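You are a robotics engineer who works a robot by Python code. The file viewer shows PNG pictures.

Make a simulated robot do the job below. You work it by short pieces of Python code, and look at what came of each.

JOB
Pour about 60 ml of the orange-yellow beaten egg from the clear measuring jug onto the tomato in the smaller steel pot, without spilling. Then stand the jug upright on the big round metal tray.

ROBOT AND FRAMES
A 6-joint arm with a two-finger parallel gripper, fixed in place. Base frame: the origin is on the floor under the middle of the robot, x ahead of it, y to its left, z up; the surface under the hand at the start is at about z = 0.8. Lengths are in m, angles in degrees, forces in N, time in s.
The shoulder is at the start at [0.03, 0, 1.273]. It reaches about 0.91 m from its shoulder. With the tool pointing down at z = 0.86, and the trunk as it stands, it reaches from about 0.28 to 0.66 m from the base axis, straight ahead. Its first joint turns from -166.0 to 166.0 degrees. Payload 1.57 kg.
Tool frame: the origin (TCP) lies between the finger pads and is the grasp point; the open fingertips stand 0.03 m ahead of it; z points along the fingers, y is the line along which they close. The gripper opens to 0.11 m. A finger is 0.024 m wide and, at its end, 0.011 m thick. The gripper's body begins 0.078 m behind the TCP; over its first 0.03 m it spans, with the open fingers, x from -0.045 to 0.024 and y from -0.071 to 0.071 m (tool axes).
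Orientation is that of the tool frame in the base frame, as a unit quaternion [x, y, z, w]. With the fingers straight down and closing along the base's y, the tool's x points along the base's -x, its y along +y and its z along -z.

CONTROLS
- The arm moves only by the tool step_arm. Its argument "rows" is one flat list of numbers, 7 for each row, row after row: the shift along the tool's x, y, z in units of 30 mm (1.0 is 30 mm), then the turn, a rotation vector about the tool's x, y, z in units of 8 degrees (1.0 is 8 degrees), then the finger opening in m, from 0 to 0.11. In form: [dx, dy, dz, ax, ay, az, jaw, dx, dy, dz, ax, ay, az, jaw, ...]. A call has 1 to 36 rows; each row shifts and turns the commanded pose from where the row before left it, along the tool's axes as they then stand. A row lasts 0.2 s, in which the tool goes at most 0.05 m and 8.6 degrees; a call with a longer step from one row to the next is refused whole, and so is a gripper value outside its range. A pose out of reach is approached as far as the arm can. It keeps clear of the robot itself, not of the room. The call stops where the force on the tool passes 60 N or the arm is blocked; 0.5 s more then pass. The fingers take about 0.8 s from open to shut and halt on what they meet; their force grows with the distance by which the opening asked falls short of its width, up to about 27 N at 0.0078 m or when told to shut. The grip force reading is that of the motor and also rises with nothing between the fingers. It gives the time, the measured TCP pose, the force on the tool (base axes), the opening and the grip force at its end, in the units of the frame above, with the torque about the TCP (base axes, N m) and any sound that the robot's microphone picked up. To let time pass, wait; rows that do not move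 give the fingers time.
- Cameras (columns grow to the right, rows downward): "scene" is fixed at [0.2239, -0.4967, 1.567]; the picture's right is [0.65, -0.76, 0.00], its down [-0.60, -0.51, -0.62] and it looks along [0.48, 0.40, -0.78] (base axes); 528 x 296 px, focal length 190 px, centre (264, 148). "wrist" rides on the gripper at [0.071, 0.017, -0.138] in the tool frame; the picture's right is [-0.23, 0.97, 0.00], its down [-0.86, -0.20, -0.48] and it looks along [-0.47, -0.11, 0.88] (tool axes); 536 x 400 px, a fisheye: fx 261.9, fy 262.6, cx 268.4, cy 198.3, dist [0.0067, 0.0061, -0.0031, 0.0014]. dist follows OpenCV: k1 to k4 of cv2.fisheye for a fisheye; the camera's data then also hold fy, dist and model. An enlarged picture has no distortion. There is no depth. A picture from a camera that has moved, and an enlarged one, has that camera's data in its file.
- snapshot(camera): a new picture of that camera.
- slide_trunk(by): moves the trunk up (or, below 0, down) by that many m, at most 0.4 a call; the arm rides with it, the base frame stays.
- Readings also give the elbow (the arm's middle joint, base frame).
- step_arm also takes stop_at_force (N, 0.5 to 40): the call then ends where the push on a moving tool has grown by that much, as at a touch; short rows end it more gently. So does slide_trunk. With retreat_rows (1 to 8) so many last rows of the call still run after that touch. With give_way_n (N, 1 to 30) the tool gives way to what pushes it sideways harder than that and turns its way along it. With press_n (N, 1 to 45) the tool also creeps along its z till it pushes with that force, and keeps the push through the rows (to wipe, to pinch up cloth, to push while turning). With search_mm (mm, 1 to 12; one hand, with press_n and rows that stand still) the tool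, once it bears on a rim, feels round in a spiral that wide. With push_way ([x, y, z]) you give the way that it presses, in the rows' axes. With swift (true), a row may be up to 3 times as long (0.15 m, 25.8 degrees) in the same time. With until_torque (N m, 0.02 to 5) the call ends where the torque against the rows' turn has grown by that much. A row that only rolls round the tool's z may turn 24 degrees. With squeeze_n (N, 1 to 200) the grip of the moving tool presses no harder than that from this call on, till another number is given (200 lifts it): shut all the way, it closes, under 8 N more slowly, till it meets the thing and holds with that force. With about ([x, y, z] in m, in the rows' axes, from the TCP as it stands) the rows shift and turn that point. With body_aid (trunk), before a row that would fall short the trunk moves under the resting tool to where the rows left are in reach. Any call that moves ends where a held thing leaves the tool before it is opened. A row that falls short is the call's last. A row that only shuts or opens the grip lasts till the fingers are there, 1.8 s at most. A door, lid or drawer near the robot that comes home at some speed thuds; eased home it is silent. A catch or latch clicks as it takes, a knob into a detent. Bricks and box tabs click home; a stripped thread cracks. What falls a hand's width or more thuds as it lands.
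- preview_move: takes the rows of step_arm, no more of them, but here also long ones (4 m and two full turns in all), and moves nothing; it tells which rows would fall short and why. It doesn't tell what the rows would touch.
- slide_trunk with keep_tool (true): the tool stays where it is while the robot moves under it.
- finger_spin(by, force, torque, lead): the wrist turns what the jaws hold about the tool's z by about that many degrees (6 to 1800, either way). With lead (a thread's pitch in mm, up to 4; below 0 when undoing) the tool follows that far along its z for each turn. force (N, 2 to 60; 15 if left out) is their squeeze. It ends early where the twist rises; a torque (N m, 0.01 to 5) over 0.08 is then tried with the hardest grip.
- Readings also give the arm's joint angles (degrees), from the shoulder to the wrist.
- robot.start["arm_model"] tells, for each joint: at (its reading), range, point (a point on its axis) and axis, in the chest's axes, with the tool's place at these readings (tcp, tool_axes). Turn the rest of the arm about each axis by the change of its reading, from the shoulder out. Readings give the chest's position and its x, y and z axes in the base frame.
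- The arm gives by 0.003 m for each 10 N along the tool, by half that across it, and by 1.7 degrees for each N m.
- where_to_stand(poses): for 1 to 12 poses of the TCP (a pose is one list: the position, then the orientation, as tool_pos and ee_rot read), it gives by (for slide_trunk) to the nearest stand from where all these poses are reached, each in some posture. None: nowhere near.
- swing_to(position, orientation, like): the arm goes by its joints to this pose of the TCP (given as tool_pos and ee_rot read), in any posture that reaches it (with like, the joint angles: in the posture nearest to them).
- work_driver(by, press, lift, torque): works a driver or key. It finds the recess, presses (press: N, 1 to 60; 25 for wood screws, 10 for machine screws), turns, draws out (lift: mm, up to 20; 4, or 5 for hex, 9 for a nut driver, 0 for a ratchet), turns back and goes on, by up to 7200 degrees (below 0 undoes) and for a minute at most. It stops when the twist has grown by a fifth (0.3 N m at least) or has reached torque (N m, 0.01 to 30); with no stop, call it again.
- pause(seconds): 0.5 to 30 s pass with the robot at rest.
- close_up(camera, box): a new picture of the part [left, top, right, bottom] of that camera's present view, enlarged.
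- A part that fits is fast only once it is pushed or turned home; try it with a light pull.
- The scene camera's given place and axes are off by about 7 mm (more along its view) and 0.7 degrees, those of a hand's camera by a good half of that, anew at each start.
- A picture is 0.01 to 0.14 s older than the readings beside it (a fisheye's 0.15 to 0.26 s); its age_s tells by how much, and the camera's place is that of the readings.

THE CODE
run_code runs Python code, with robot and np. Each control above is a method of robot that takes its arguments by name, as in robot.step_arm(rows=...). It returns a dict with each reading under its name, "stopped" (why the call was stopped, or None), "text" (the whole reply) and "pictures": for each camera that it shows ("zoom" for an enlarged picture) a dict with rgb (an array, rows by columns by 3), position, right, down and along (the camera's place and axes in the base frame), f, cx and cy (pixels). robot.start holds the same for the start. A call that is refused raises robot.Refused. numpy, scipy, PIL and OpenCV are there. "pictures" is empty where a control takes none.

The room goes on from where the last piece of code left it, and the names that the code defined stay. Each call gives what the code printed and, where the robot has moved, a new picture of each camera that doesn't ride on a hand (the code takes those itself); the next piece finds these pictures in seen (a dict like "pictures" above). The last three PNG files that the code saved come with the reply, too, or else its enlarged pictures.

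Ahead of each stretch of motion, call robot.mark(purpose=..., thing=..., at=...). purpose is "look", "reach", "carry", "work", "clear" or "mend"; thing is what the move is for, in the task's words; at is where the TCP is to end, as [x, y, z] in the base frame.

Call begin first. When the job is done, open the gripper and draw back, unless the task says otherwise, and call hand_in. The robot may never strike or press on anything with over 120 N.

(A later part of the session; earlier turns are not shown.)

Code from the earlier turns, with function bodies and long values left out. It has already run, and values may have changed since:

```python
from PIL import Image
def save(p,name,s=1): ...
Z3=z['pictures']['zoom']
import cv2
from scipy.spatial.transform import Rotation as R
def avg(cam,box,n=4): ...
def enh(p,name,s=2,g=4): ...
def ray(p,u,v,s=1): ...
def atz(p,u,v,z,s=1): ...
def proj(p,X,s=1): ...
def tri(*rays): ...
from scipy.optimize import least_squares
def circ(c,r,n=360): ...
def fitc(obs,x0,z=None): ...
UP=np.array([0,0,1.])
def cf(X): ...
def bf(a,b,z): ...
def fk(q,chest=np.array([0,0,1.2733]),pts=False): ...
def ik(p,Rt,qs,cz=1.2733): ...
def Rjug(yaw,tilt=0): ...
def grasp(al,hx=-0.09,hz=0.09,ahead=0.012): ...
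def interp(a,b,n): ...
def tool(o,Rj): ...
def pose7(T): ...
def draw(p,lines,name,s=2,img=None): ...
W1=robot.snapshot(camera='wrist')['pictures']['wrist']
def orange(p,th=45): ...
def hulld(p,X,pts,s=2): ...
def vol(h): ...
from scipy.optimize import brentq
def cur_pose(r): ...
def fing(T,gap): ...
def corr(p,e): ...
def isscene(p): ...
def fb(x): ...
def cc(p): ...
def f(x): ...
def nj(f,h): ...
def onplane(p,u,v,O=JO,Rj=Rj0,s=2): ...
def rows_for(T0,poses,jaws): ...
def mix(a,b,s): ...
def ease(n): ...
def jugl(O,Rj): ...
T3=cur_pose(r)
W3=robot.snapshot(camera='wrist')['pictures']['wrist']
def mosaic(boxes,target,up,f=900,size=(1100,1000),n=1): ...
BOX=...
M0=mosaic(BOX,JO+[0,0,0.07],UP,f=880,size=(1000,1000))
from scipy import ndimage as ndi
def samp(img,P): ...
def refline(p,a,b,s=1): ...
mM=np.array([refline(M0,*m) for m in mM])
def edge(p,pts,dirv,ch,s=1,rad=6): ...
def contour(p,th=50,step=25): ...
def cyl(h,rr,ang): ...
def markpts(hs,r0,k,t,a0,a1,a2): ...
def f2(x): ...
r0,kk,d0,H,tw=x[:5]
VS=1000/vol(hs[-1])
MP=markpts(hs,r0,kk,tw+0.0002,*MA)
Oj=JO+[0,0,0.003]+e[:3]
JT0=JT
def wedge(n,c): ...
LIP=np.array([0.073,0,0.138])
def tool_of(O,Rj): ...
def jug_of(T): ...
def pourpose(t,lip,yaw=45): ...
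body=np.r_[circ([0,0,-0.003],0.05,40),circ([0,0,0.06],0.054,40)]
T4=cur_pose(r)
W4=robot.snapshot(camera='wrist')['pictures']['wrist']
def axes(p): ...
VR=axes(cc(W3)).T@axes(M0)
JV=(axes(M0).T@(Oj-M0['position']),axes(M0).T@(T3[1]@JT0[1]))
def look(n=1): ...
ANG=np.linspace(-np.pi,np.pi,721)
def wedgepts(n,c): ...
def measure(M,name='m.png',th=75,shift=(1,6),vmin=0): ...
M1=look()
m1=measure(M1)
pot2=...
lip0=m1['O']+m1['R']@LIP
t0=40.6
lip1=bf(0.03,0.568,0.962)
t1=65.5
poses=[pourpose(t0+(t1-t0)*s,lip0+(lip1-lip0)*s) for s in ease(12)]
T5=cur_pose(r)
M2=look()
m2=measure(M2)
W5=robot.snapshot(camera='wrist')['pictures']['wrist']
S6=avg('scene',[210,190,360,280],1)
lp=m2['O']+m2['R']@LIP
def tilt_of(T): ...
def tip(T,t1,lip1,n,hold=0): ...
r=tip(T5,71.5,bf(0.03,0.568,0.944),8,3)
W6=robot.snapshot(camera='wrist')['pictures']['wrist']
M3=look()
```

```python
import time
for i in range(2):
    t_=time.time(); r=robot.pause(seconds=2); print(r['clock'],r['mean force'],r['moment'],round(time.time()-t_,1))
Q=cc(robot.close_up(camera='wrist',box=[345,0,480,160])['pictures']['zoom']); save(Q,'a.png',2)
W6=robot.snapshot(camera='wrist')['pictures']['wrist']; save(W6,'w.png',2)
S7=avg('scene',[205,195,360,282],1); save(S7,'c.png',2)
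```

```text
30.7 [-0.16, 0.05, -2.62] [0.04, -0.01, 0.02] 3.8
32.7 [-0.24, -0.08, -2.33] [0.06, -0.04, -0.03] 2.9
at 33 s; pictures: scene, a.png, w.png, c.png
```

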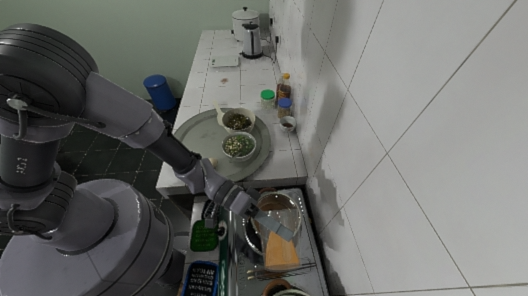

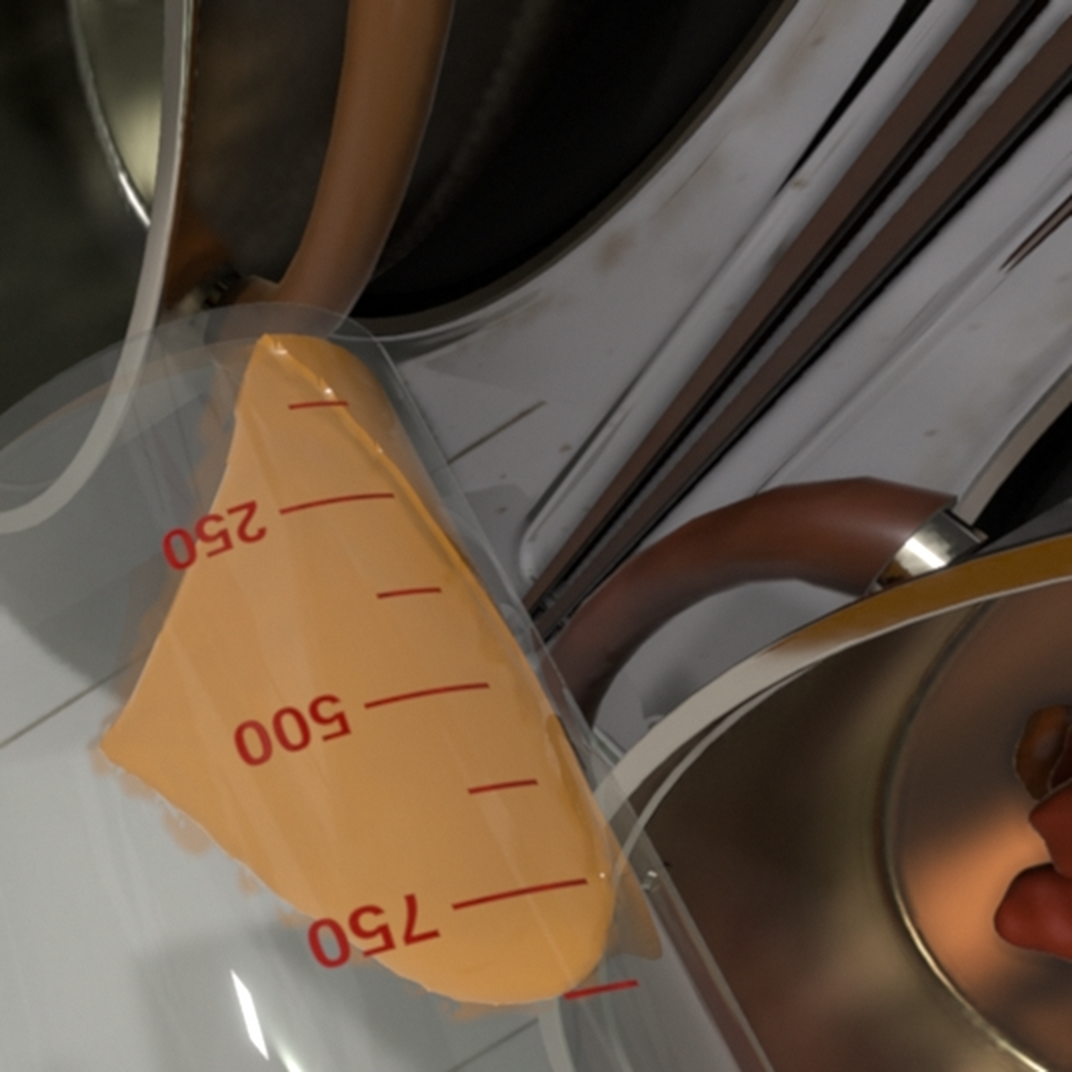

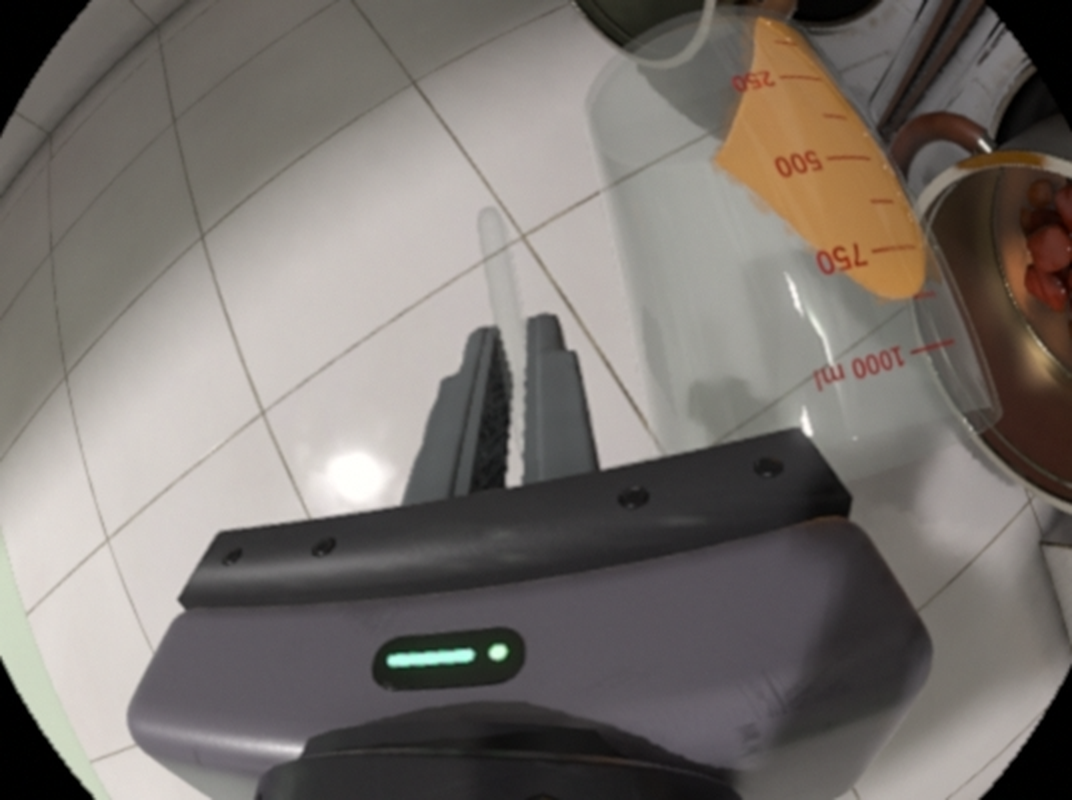

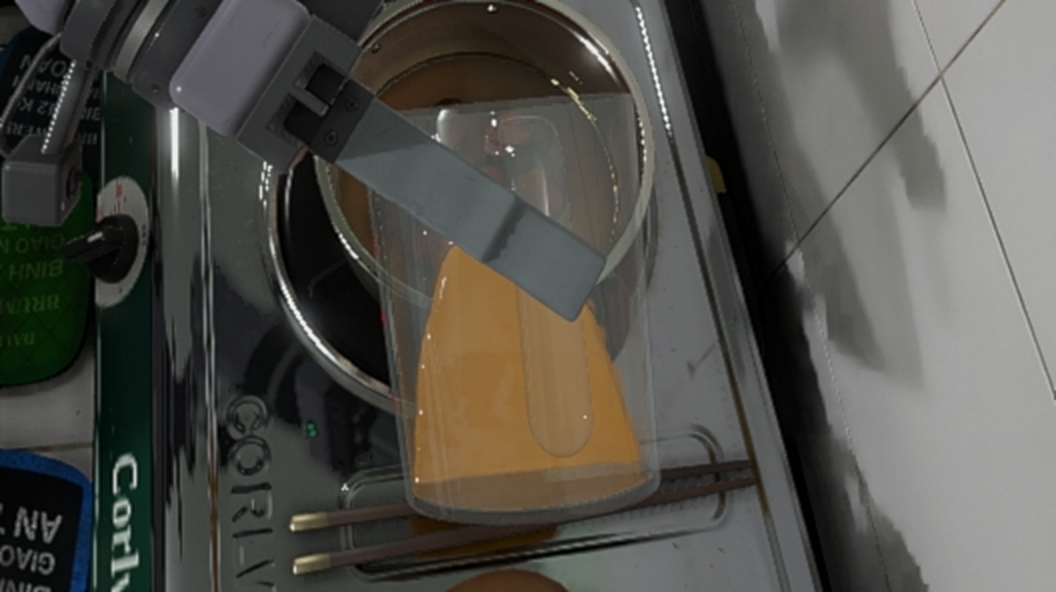

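```python
r=robot.pause(seconds=30); print(r['clock'],r['mean force']); FZ0=r['mean force'][2]
def profile(M,name='m.png',th=75):
    Mv=axes(M); O=M['position']+Mv@JV2[0]; Rj=Mv@JV2[1]; I=ndi.gaussian_filter(M['f32'][...,0]-M['f32'][...,2],1.5)
    zs=np.arange(0.003,0.136,0.006); out=[]; pts=[]
    for z in zs:
        rr=r0+kk*z; ang=np.radians(np.arange(0,-100,-0.25)); uv=proj(M,O+cyl(z,rr,ang)@Rj.T); on=samp(I,uv)>th
        j=np.argmax(~on) if on[0] else 0; out.append(rr*(1-np.cos(ang[j]))); pts.append(uv[j])
    xs=np.arange(0.045,-0.02,-0.0002); ch=[]
    for y in (-0.015,0,0.015):
        uv=proj(M,O+np.stack([xs,0*xs+y,0*xs],1)@Rj.T); on=samp(I,uv)>th; j=np.argmax(~on); ch.append(r0-xs[j]); pts.append(uv[j])
    d=np.array(out); rr=r0+kk*zs
    def V(dl):
        a=np.clip(1-np.where(d>0,d+dl,0)/rr,-1,1); return (rr**2*(np.arccos(a)-a*np.sqrt(1-a*a))).sum()*0.006*1e6*VS
    n=Rj.T@UP
    print('tilt %.1f'%np.degrees(np.arccos(n[2])),'depth mm',(d*1000).round(1),'chord',(np.array(ch)*1000).round(1),'V(0,1,2,3mm)',[round(V(k/1000),1) for k in range(4)],'level by chord %.1f'%wedge(n,n@[r0-np.mean(ch),0,0]))
    im=M['rgb'].copy()
    for p in pts: cv2.circle(im,(int(p[0]),int(p[1])),2,(0,255,0),1)
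    Image.fromarray(im).save(name); return d
JV2=(axes(M2).T@(m2['O']-M2['position']),axes(M2).T@m2['R'])
profile(M2,'x.png')
M4=look(); d4=profile(M4)
```

```text
62.7 [0.02, -0.05, -2.52]
tilt 65.0 depth mm [35.5 33.  30.6 28.3 25.9 23.5 21.1 18.6 16.2 13.8 11.6  8.9  6.4  4.
  1.4  0.   0.   0.   0.   0.   0.   0.   0. ] chord [35.9 35.7 35.5] V(0,1,2,3mm) [np.float64(100.1), np.float64(106.8), np.float64(113.6), np.float64(120.7)] level by chord 94.4
tilt 72.0 depth mm [34.5 31.6 28.5 26.2 23.4 21.6 19.5 17.6 15.8 13.5 11.6  9.2  7.4  5.4
  3.1  0.2  0.   0.   0.   0.   0.   0.   0. ] chord [30.9 30.7 32.3] V(0,1,2,3mm) [np.float64(93.8), np.float64(100.6), np.float64(107.6), np.float64(114.9)] level by chord 106.5
at 63 s; pictures: scene, x.png, m.png
```

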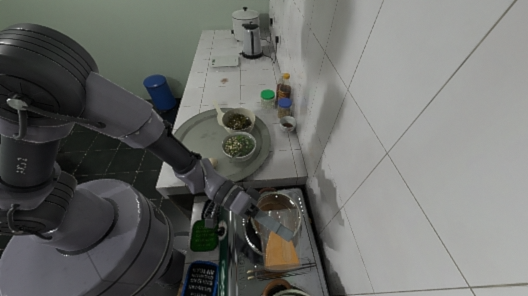

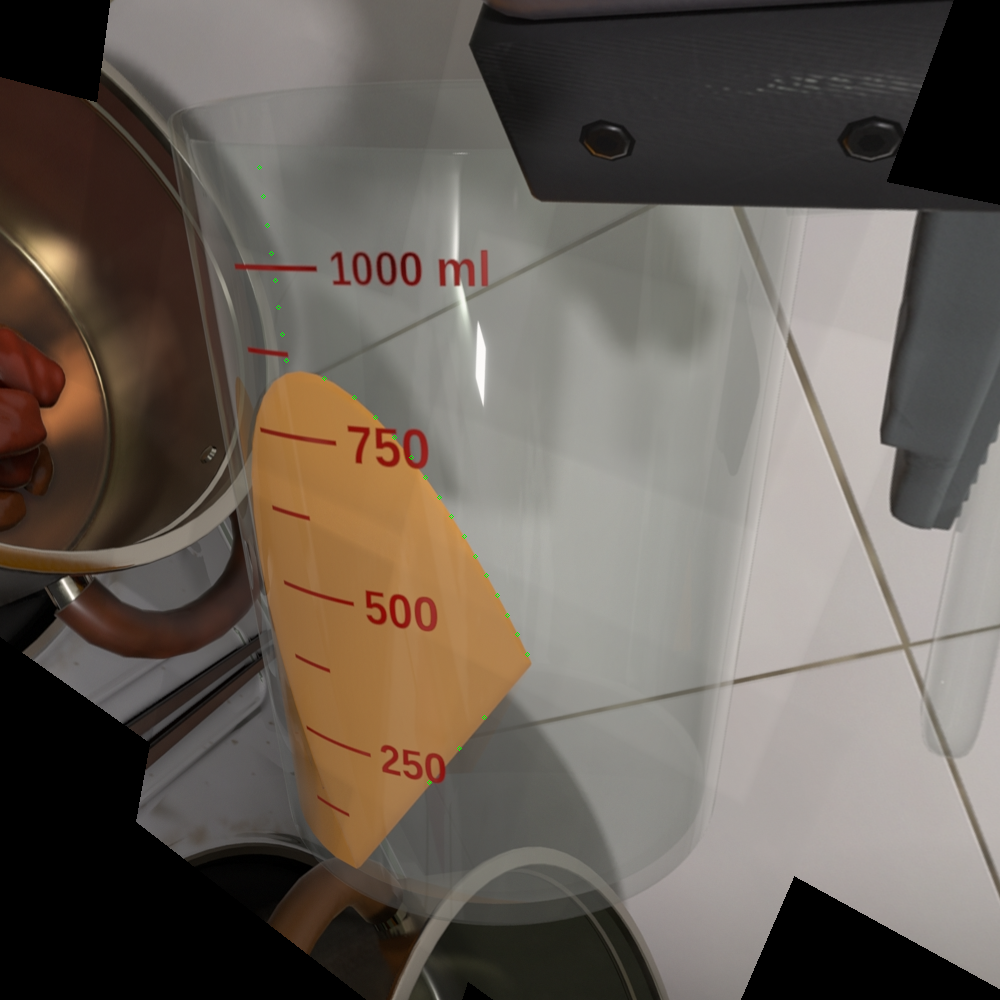

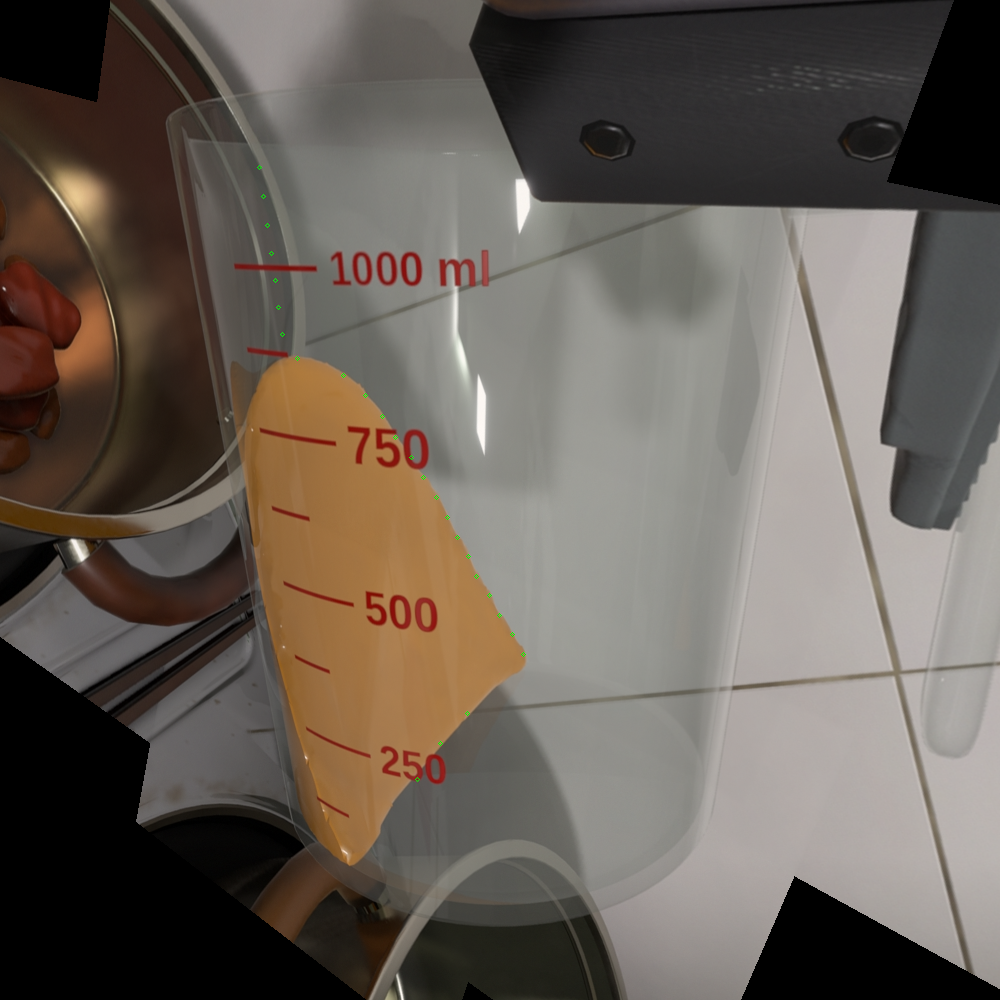

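```python
JW=(VR@JV2[0],VR@JV2[1])
def quick(p,th=70):
    Mv=axes(p); O=p['position']+Mv@JW[0]; Rj=Mv@JW[1]; a=p['rgb'].astype(float); I=a[...,0]-a[...,2]
    zs=np.arange(0.003,0.136,0.006); rr=r0+kk*zs; ang=np.radians(np.arange(0,-100,-0.5))
    X=cyl(zs[:,None],rr[:,None],ang[None,:]); uv=proj(p,O+X.reshape(-1,3)@Rj.T); on=(samp(I,uv)>th).reshape(len(zs),-1)
    d=rr*(1-np.cos(ang[np.argmax(~on,1)]))
    a=np.clip(1-np.where(d>0,d+0.001,0)/rr,-1,1)
    return (rr**2*(np.arccos(a)-a*np.sqrt(1-a*a))).sum()*0.006*1e6*VS,d
def snap(): return robot.snapshot(camera='wrist')['pictures']['wrist']
print(quick(W6)[0],quick(snap())[0])
LOG=[]; TARGET=41
def watch(r,nmax=12):
    Vs=[]
    for i in range(nmax):
        p=snap(); V,d=quick(p); Vs.append(V); LOG.append(p); print(' V %.1f front %d'%(V,(d>0).sum()*6),end=';')
        rate=max(Vs[-2]-V,0) if len(Vs)>1 else 0
        if V-1.5*rate<TARGET: print(); return True
    print(); return False
def back(r): return tip(cur_pose(r),62,bf(0.03,0.568,0.97),5)
r=tip(cur_pose(r),75.5,bf(0.03,0.568,0.934),6)
done=watch(r,10)
if done: r=back(r)
save(snap(),'w.png',2)
```

```text
102.43569356507473 98.36137269573447
64.2 None [1.2, 1.2, -2.2] None tilt 75.43656391168369
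 V 102.1 front 102; V 100.7 front 102; V 99.3 front 108; V 99.0 front 108; V 99.9 front 108; V 101.1 front 108; V 101.1 front 108; V 100.9 front 108; V 100.3 front 108; V 101.2 front 108;
at 67 s; pictures: scene, w.png
```

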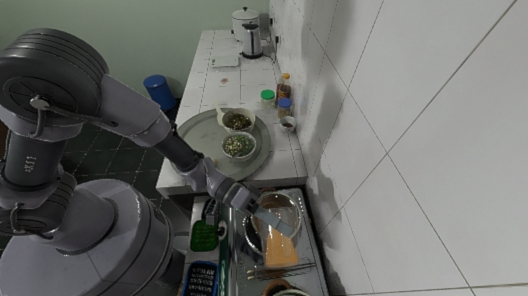

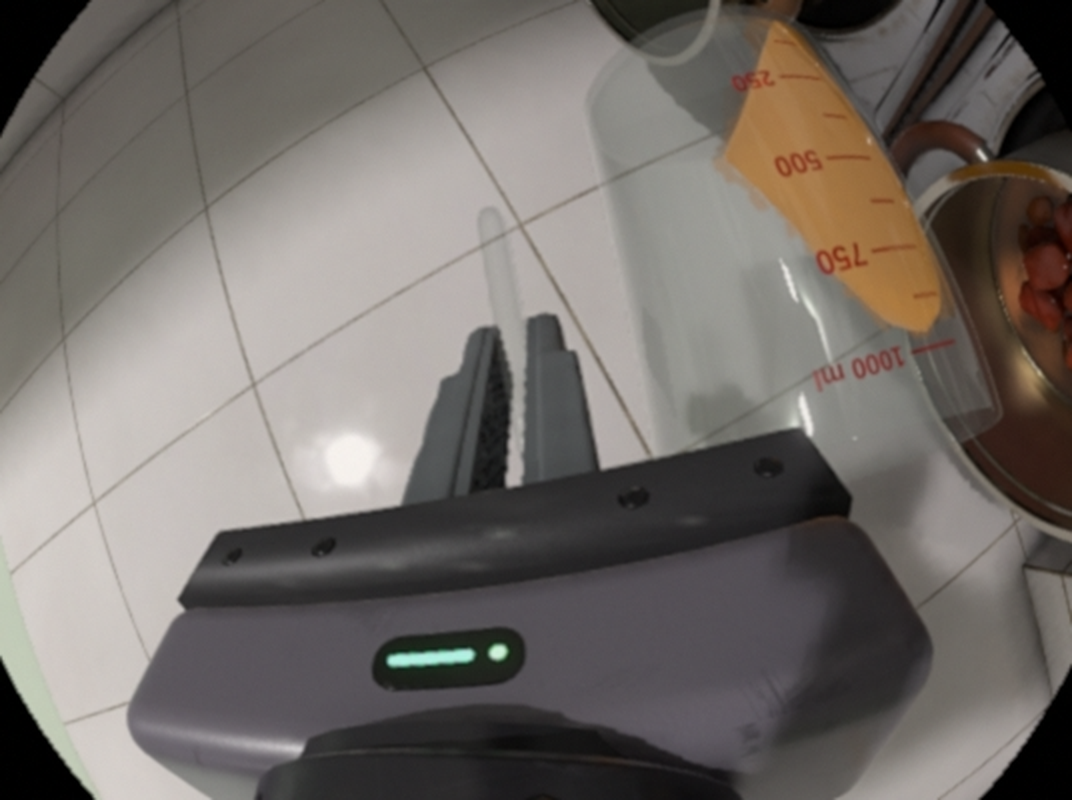

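```python
def watch(r,nmin=8,nmax=40):
    Vs=[]; fr=[]
    for i in range(nmax):
        p=snap(); V,d=quick(p); Vs.append(V); fr.append((d>0).sum()); LOG.append(p); print(' %.1f/%d'%(V,fr[-1]*6),end=';')
        rate=max((Vs[-3]-V)/2,0) if len(Vs)>2 else 0
        if V-2.5*rate<TARGET: print(); return True
        if i+1>=nmin and Vs[-5]-V<1.2 and fr[-5]==fr[-1]: break
    print(); return False
V,d=quick(snap()); print(V,(d*1000).round(1))
r=tip(cur_pose(r),78,bf(0.03,0.568,0.929),5)
done=watch(r)
if done: r=back(r)
save(snap(),'w.png',2)
```

```text
99.67014062820357 [30.3 27.9 26.2 23.8 22.2 19.9 18.3 16.8 15.6 14.8 14.6 13.1  9.8  8.6
  6.9  5.   3.   0.7  0.   0.   0.   0.   0. ]
68.3 None [-0.3, 1.0, -2.6] None tilt 78.1408359789062
 95.3/114; 96.5/120; 95.8/120; 96.2/120; 95.4/120; 96.0/120; 95.4/120; 97.6/120;
at 69 s; pictures: scene, w.png
```

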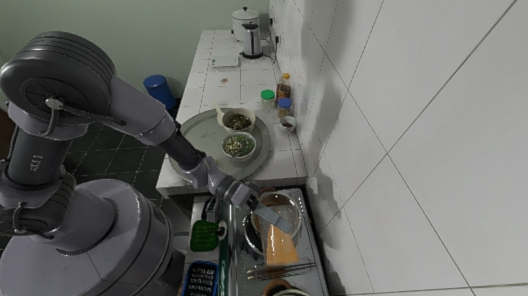

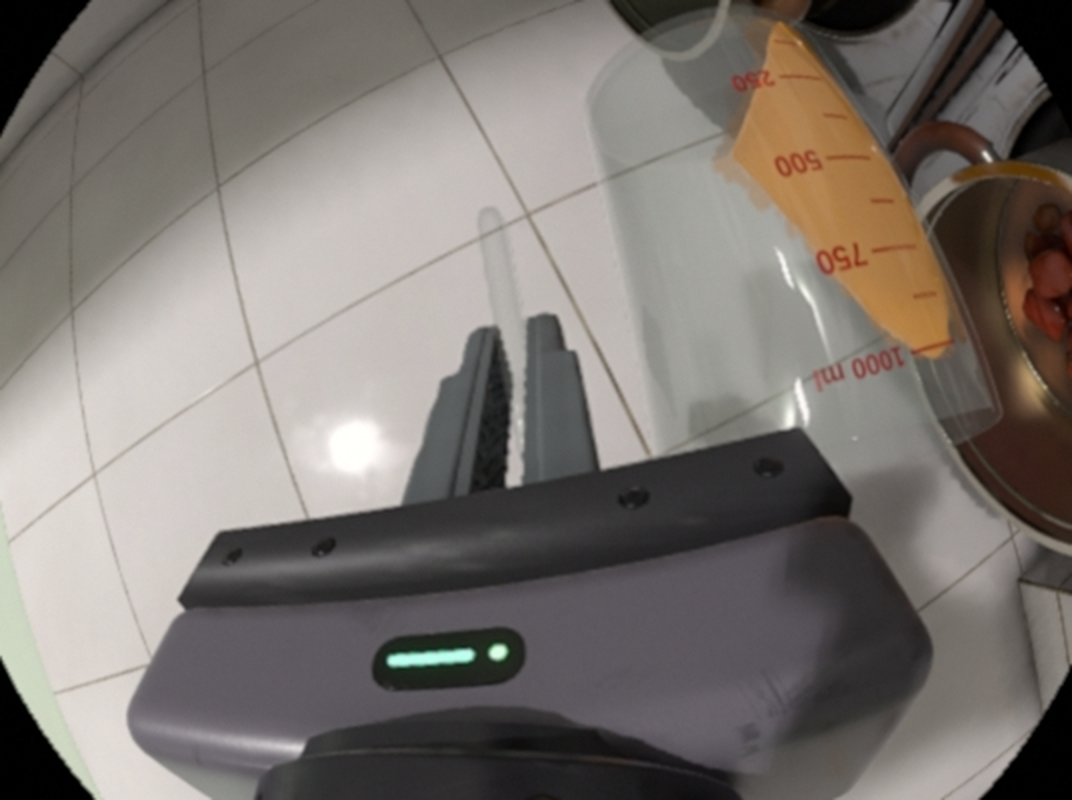

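```python
V,d=quick(snap()); print(V,(d*1000).round(1))
r=tip(cur_pose(r),81.5,bf(0.029,0.568,0.922),7)
done=watch(r,10)
if done: r=back(r)
save(snap(),'w.png',2)
```

```text
95.08717869233688 [27.3 25.2 23.6 22.  20.8 19.5 18.  16.1 14.6 14.1 14.6 13.4 10.3  9.1
  7.6  6.5  5.1  3.3  1.5  0.1  0.   0.   0. ]
70.8 None [-0.4, -0.1, -2.4] None tilt 81.49599557364058
 91.4/132; 89.2/138; 0.4/18;
75.1 None [0.5, -0.7, -3.2] None tilt 62.052966125824426
at 76 s; pictures: scene, w.png
```

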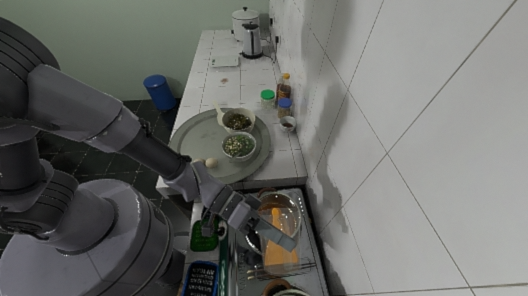

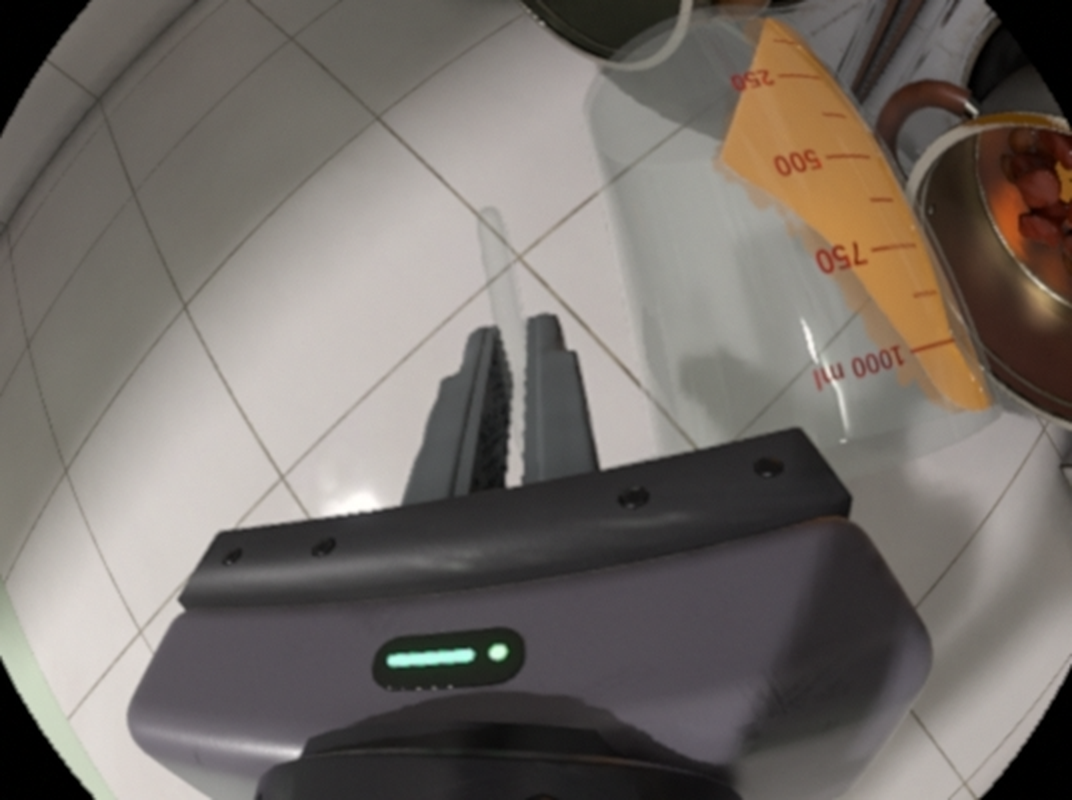

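```python
Image.fromarray(np.concatenate([cv2.resize(p['rgb'][:260,290:],None,fx=2,fy=2,interpolation=cv2.INTER_CUBIC) for p in LOG[-3:]],1)).save('a.png')
print([p['age_s'] for p in LOG[-3:]],[p['rgb'][100,420] for p in LOG[-3:]])
r=robot.pause(seconds=10); print(r['clock'],r['mean force'])
M5=look(); d5=profile(M5)
S7=avg('scene',[225,190,330,250],1); save(S7,'c.png',2)
```

```text
[0.225, 0.202, 0.221] [array([169, 121,  70], dtype=uint8), array([175, 127,  74], dtype=uint8), array([131,  94,  63], dtype=uint8)]
89.4 [0.02, 0.01, -2.54]
tilt 62.1 depth mm [35.5 31.6 28.3 25.5 22.7 19.5 16.8 14.1 11.1  7.8  5.7  5.1  3.   2.2
  1.7  1.3  1.   0.7  0.4  0.3  0.1  0.   0. ] chord [32.7 31.3 33.1] V(0,1,2,3mm) [np.float64(80.1), np.float64(87.0), np.float64(94.6), np.float64(102.6)] level by chord 64.0
at 99 s; pictures: scene, a.png, m.png, c.png
```

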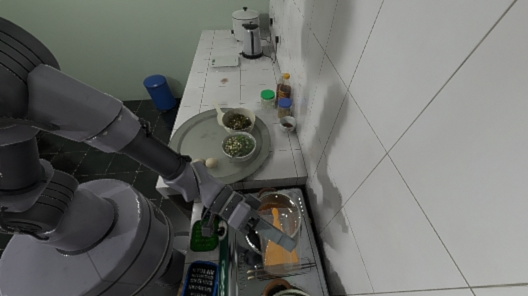

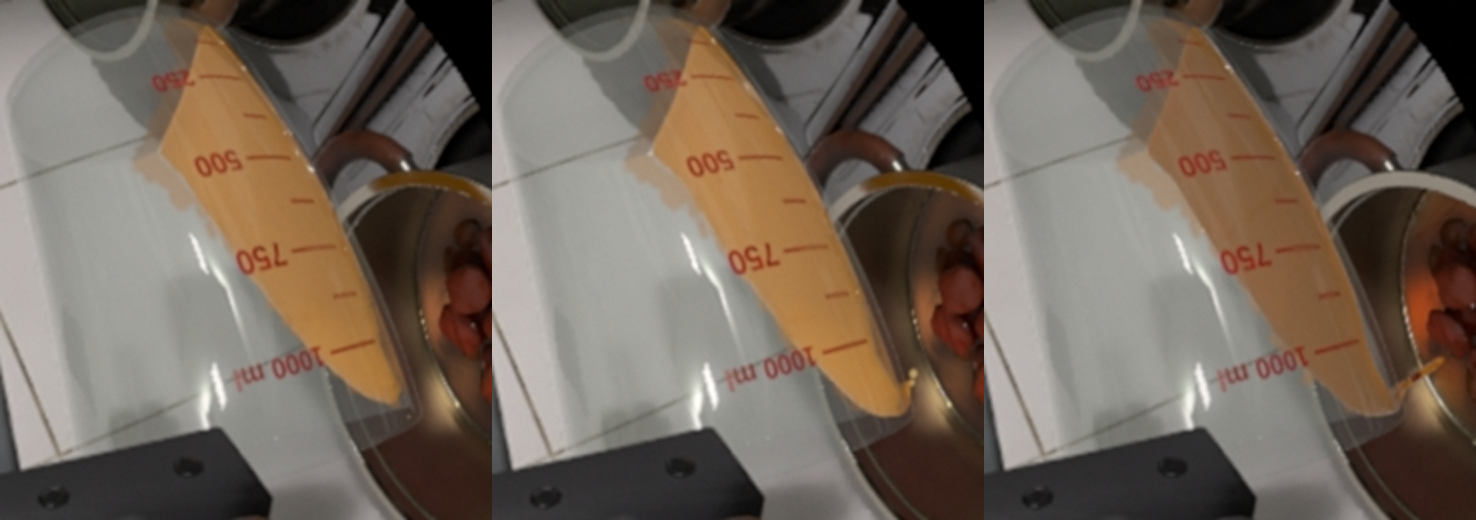

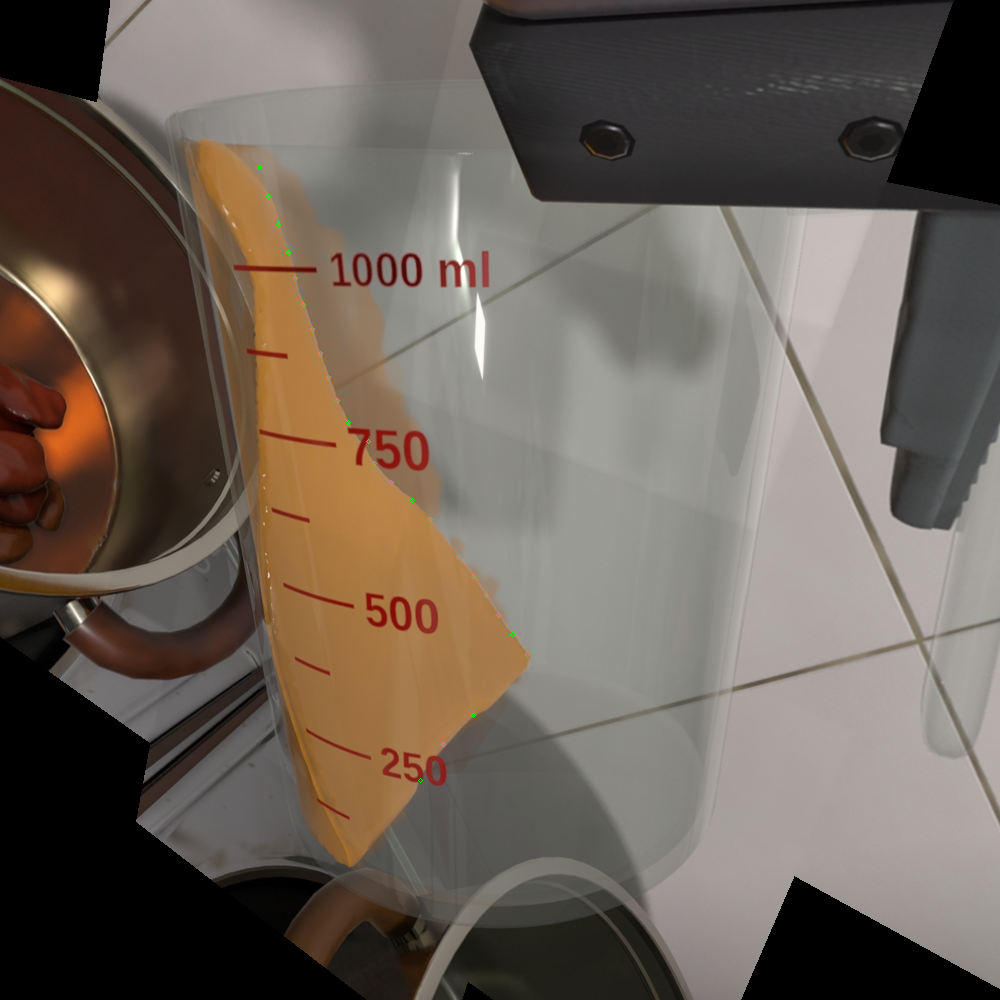

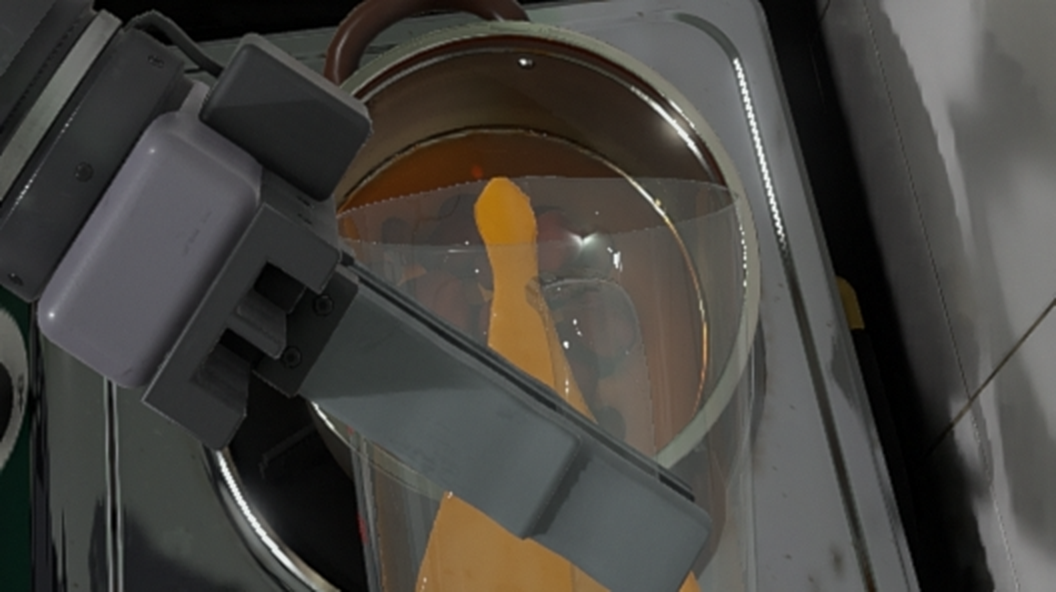

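```python
def ratio(p):
    a=p['rgb'].astype(np.float32); Rr,Gg,Bb=a[...,0],a[...,1],a[...,2]
    mk=(((Gg-Bb)<0.36*(Rr-Bb))&(Rr-Gg>14)).astype(np.uint8)
    I=np.clip((Rr-Bb)/(Rr+1),0,1).astype(np.float32); k=3 if a.shape[0]<500 else 7
    w=1-cv2.dilate(mk,np.ones((k,k),np.uint8)).astype(np.float32)*MASKW if a.shape[0]<500 else 1-cv2.dilate(mk,np.ones((k,k),np.uint8)).astype(np.float32)
    sg=k*0.8; fill=cv2.GaussianBlur(I*w,(0,0),sg)/np.maximum(cv2.GaussianBlur(w,(0,0),sg),1e-6)
    return np.where(w>0.5,I,fill)
a=W5['rgb'].astype(np.float32); MASKW=cv2.dilate((((a[...,1]-a[...,2])<0.3*(a[...,0]-a[...,2]))&(a[...,0]-a[...,1]>20)).astype(np.uint8),np.ones((5,5),np.uint8)).astype(np.float32)
def quick(p,th=0.42):
    Mv=axes(p); J=JW if p['rgb'].shape[0]<500 else JV2; O=p['position']+Mv@J[0]; Rj=Mv@J[1]; I=ratio(p)
    zs=np.arange(0.003,0.136,0.006); rr=r0+kk*zs; ang=np.radians(np.arange(0,-100,-0.5))
    X=cyl(zs[:,None],rr[:,None],ang[None,:]); uv=proj(p,O+X.reshape(-1,3)@Rj.T); on=(samp(I,uv)>th).reshape(len(zs),-1)
    d=rr*(1-np.cos(ang[np.minimum(on.sum(1),len(ang)-1)]))
    a=np.clip(1-np.where(d>0,d+0.001,0)/rr,-1,1)
    return (rr**2*(np.arccos(a)-a*np.sqrt(1-a*a))).sum()*0.006*1e6*VS,d
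t_=time.time(); print([round(float(quick(p)[0]),1) for p in [W6]+LOG],time.time()-t_)
for p in LOG[-3:]+[M4,M5]: V,d=quick(p); print(round(V,1),(d*1000).round(1))
p=snap(); print(quick(p)[0])
Image.fromarray(np.concatenate([cv2.resize((np.clip(ratio(q)[:260,290:]/0.7,0,1)*255).astype(np.uint8),None,fx=2,fy=2) for q in LOG[-2:]+[p]],1)).save('a.png')
r=robot.pause(seconds=20); print(r['clock'],r['mean force'])
```

```text
[101.4, 99.4, 98.5, 98.5, 99.1, 99.2, 99.2, 99.1, 99.0, 99.1, 99.1, 93.7, 93.6, 93.8, 93.6, 93.7, 93.8, 93.6, 93.5, 89.5, 87.5, 84.6] 0.06134939193725586
89.5 [22.9 21.6 20.1 18.9 18.3 17.8 17.  15.8 15.  14.4 12.7 12.2 11.2 10.1
  9.4  8.4  7.   5.7  5.8  2.7  1.4  0.5  0. ]
87.5 [22.5 20.9 19.4 17.9 17.  16.8 16.  15.5 15.  14.1 12.7 12.2 10.9 10.1
  9.1  8.2  8.   6.9  6.9  3.   1.9  1.   0.4]
84.6 [21.8 19.9 18.4 17.2 16.4 16.5 16.  15.8 15.  13.8 12.7 11.4 10.9  9.9
  9.1  8.2  7.5  6.4  6.2  3.5  2.2  1.   0.3]
102.6 [35.1 32.2 28.9 26.8 24.  22.  19.7 17.8 16.2 13.8 11.   8.9  7.5  5.6
  3.4  0.2  0.   0.   0.   0.   0.   0.   0. ]
89.5 [36.3 32.2 28.5 25.7 22.9 19.5 17.  14.2 11.4  7.8  7.9  5.7  3.2  2.3
  2.3  1.4  1.   0.7  0.5  0.4  0.2  0.   0. ]
85.52305222100203
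122.6 [0.07, 0.09, -2.48]
at 123 s; pictures: scene, a.png
```

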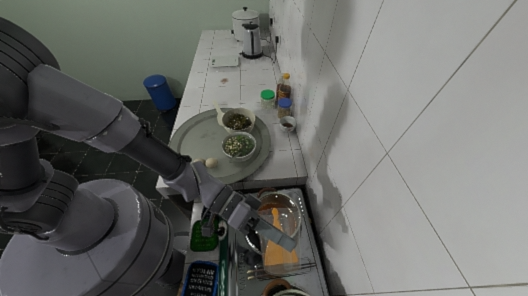

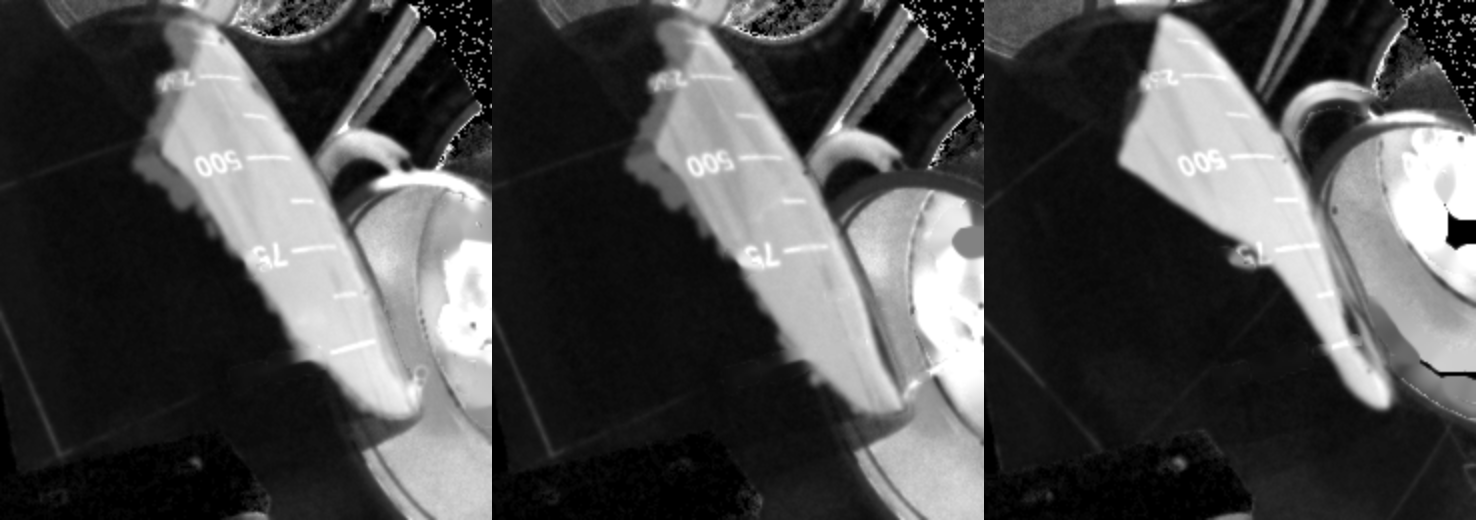

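```python
TARGET=34
def watch(r,nmin=6,nmax=30,tol=1.0):
    Vs=[]
    for i in range(nmax):
        rs=robot.snapshot(camera='wrist'); p=rs['pictures']['wrist']; V,d=quick(p); LOG.append(p); print(' %.1f'%V,end=';')
        if V<10 or (Vs and abs(V-Vs[-1])>25): continue
        Vs.append(V); rate=max(Vs[-2]-V,0) if len(Vs)>1 else 0
        if V-1.3*rate<TARGET: print(); return True
        if len(Vs)>=nmin and Vs[-4]-V<tol: break
    print(); return False
def tip(T,t1,lip1,n,hold=0,purpose='work'):
    O,Rj=jug_of(T); lip0=O+Rj@LIP; t0=tilt_of(T)
    poses=[pourpose(t0+(t1-t0)*s,lip0+(lip1-lip0)*s) for s in ease(n)]; poses+=[poses[-1]]*hold
    robot.mark(purpose=purpose,thing='pour the beaten egg onto the tomato in the smaller steel pot',at=[float(v) for v in poses[-1][0]])
    r=robot.step_arm(rows=rows_for(T,poses,0.0)); print(r['clock'],r['stopped'],r['wrist_force'],r.get('mean force'),'tilt',tilt_of(cur_pose(r))); return r
r=tip(cur_pose(r),83,bf(0.029,0.568,0.922),12)
done=watch(r,6,30,1.5)
if done: r=back(r)
save(LOG[-1],'w.png',2); print((quick(LOG[-1])[1]*1000).round(1))
```

```text
126.6 None [-0.2, 0.0, -2.2] None tilt 82.63520332679485
 82.4; 83.1; 83.3; 83.1; 83.0; 83.0;
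[20.1 18.9 18.7 18.5 18.  16.5 15.4 14.5 14.  13.2 12.7 12.2 11.2 10.4
  9.4  8.2  7.3  5.7  6.   2.7  1.1  0.   0. ]
at 132 s; pictures: scene, w.png
```

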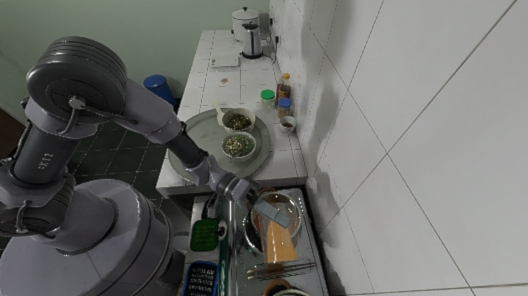

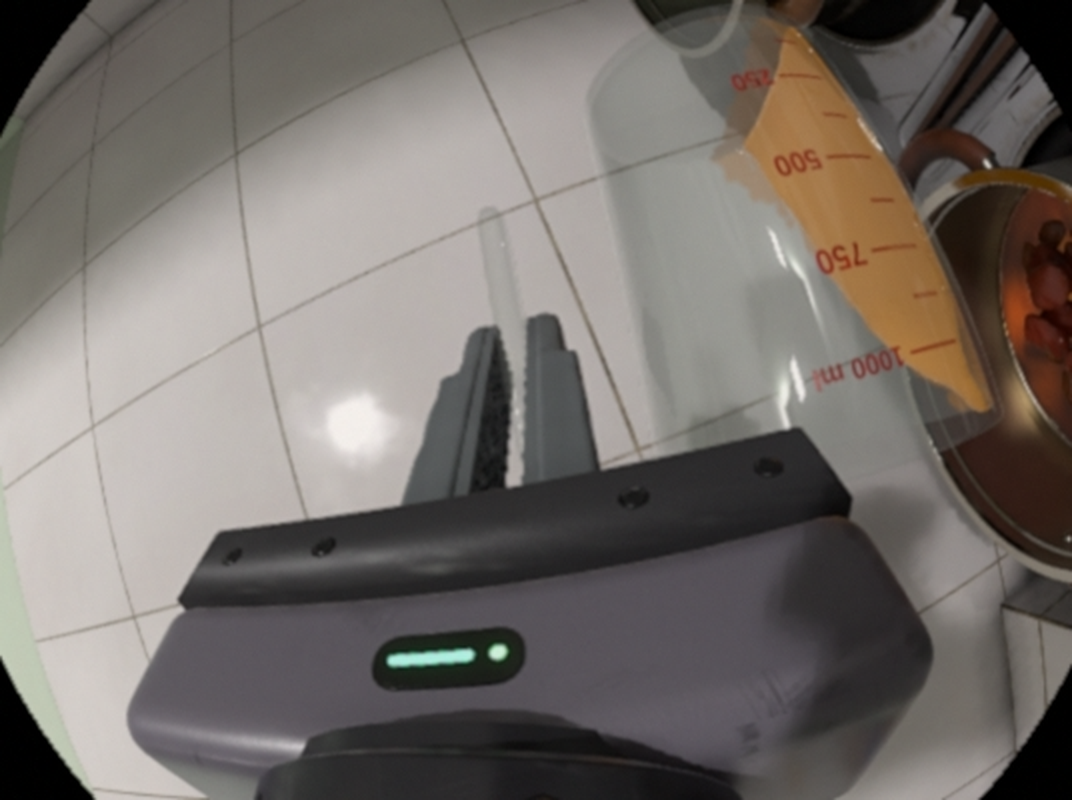

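```python
print(quick(snap())[0])
r=tip(cur_pose(r),84.7,bf(0.029,0.568,0.920),4)
done=watch(r,5,30,1.5)
if done: r=back(r)
save(LOG[-1],'w.png',2); print((quick(LOG[-1])[1]*1000).round(1))
```

```text
82.96627484132468
136.8 None [-0.9, 0.5, -2.6] None tilt 85.031787438971
 77.5; 68.3; 63.1; 67.3; 60.0; 63.0;
[14.9 13.6 14.3 13.2 11.6 11.4 11.2 11.  10.6 10.1 12.4 10.3  9.3  9.1
  9.1  7.9  7.5  7.1  7.1  4.6  3.7  2.3  1. ]
at 142 s; pictures: scene, w.png
```

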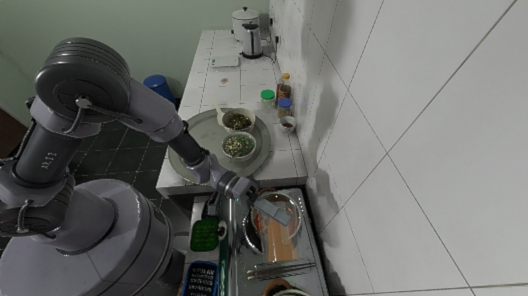

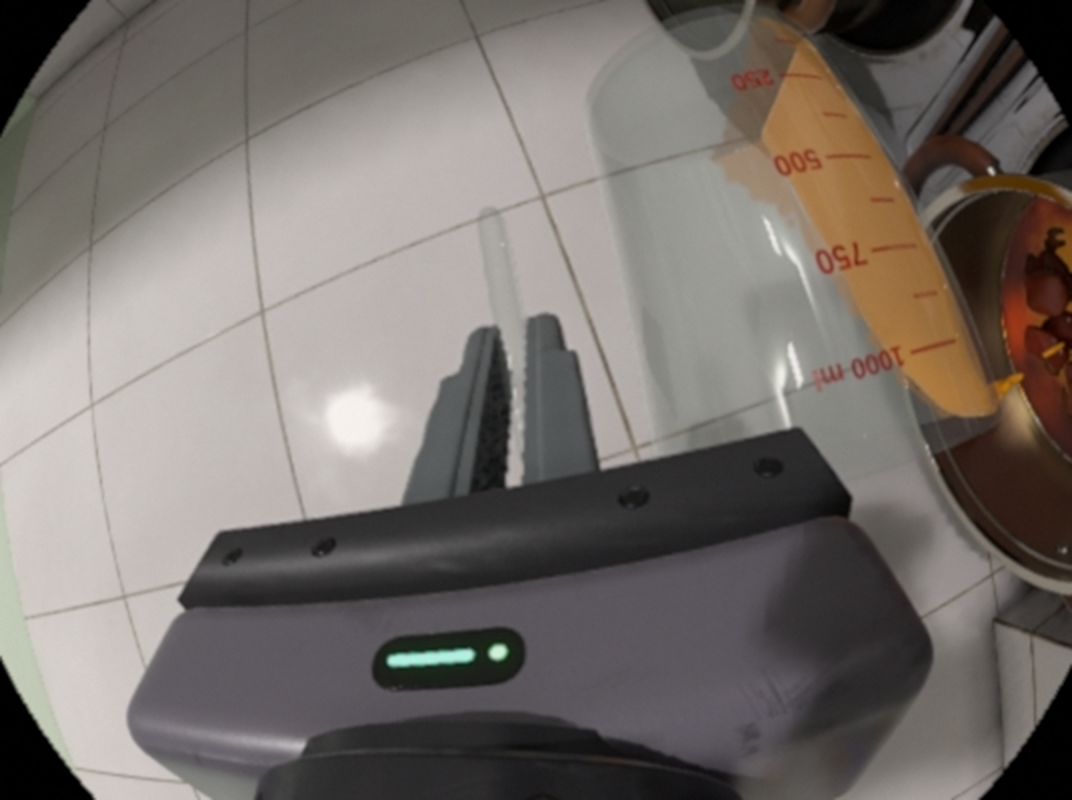

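```python
def watch(r,nmin=6,nmax=30,tol=1.0):
    Vs=[]
    for i in range(nmax):
        p=snap(); V,d=quick(p); LOG.append(p); print(' %.1f'%V,end=';')
        if V<10 or (Vs and abs(V-Vs[-1])>25): continue
        Vs.append(V); rate=max((Vs[-3]-V)/2,0) if len(Vs)>2 else 0
        if V-1.3*rate<TARGET: print(); return True
        if len(Vs)>=nmin and np.ptp(Vs[-5:])<tol: break
    print(); return False
done=watch(r,6,25,1.0)
if done: r=back(r)
save(LOG[-1],'w.png',2); print((quick(LOG[-1])[1]*1000).round(1))
r=robot.pause(seconds=10); print(r['clock'],r['mean force'],quick(snap())[0])
```

```text
57.6; 57.7; 57.7; 57.9; 57.7; 57.6;
[13.2 11.8 14.3 13.2 10.5 10.3 10.1  9.9  9.8  9.1 12.1 10.3  9.   9.1
  8.4  7.5  7.   6.4  6.4  4.4  3.5  2.2  0.8]
156.0 [0.08, 0.04, -2.29] 58.11990953154674
at 156 s; pictures: scene, w.png
```

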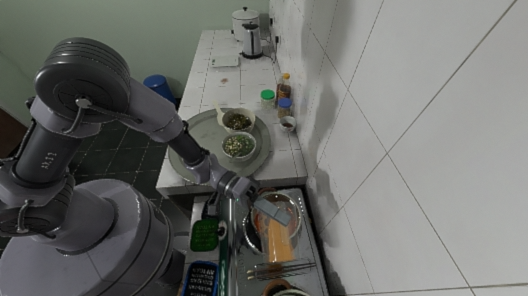

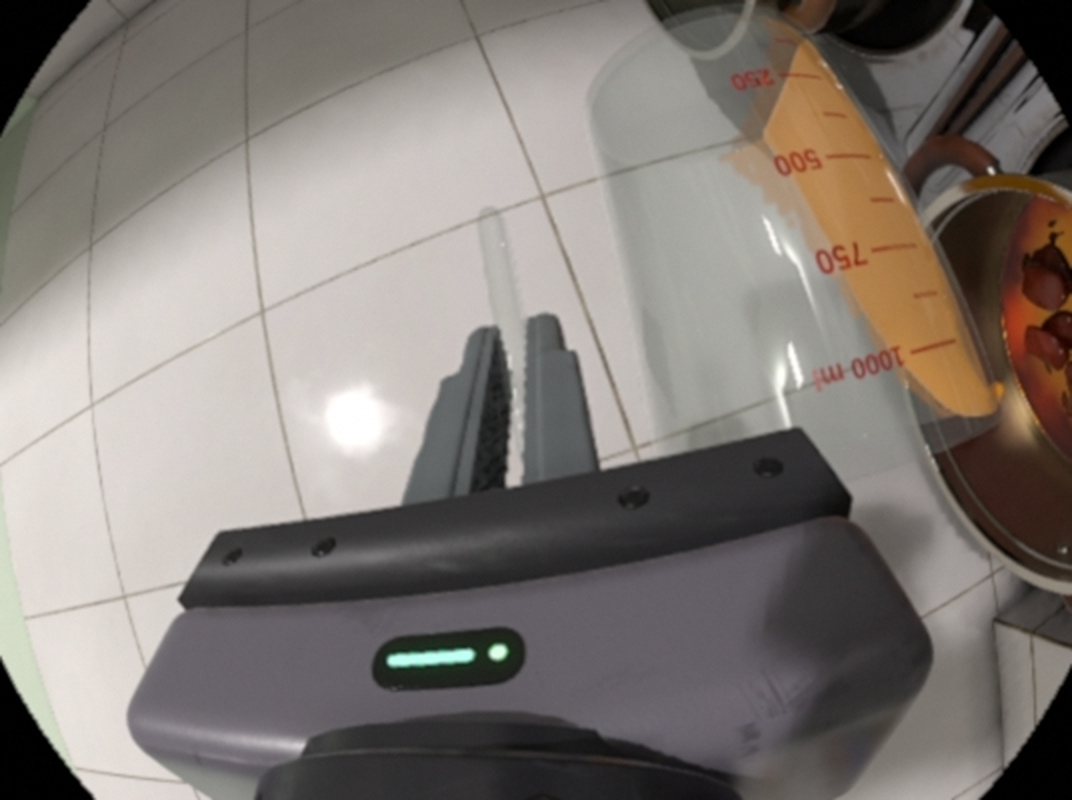

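```python
r=robot.pause(seconds=30); print(r['clock'],r['mean force'])
M6=look(); d6=profile(M6)
S8=avg('scene',[222,205,338,270],1); save(S8,'c.png',2)
Q=cc(robot.close_up(camera='wrist',box=[440,80,536,260])['pictures']['zoom']); save(Q,'a.png',2)
```

```text
186.0 [0.01, 0.03, -2.19]
tilt 84.9 depth mm [12.9 11.8 11.4 12.8 10.2 10.   9.9  9.7  9.5  9.1  9.5  8.9  8.6  8.4
  8.   7.2  6.2  5.4  4.5  3.3  2.1  1.1  0.3] chord [12.7 12.3 12.3] V(0,1,2,3mm) [np.float64(43.7), np.float64(51.3), np.float64(59.4), np.float64(67.9)] level by chord 67.7
at 186 s; pictures: scene, m.png, c.png, a.png
```

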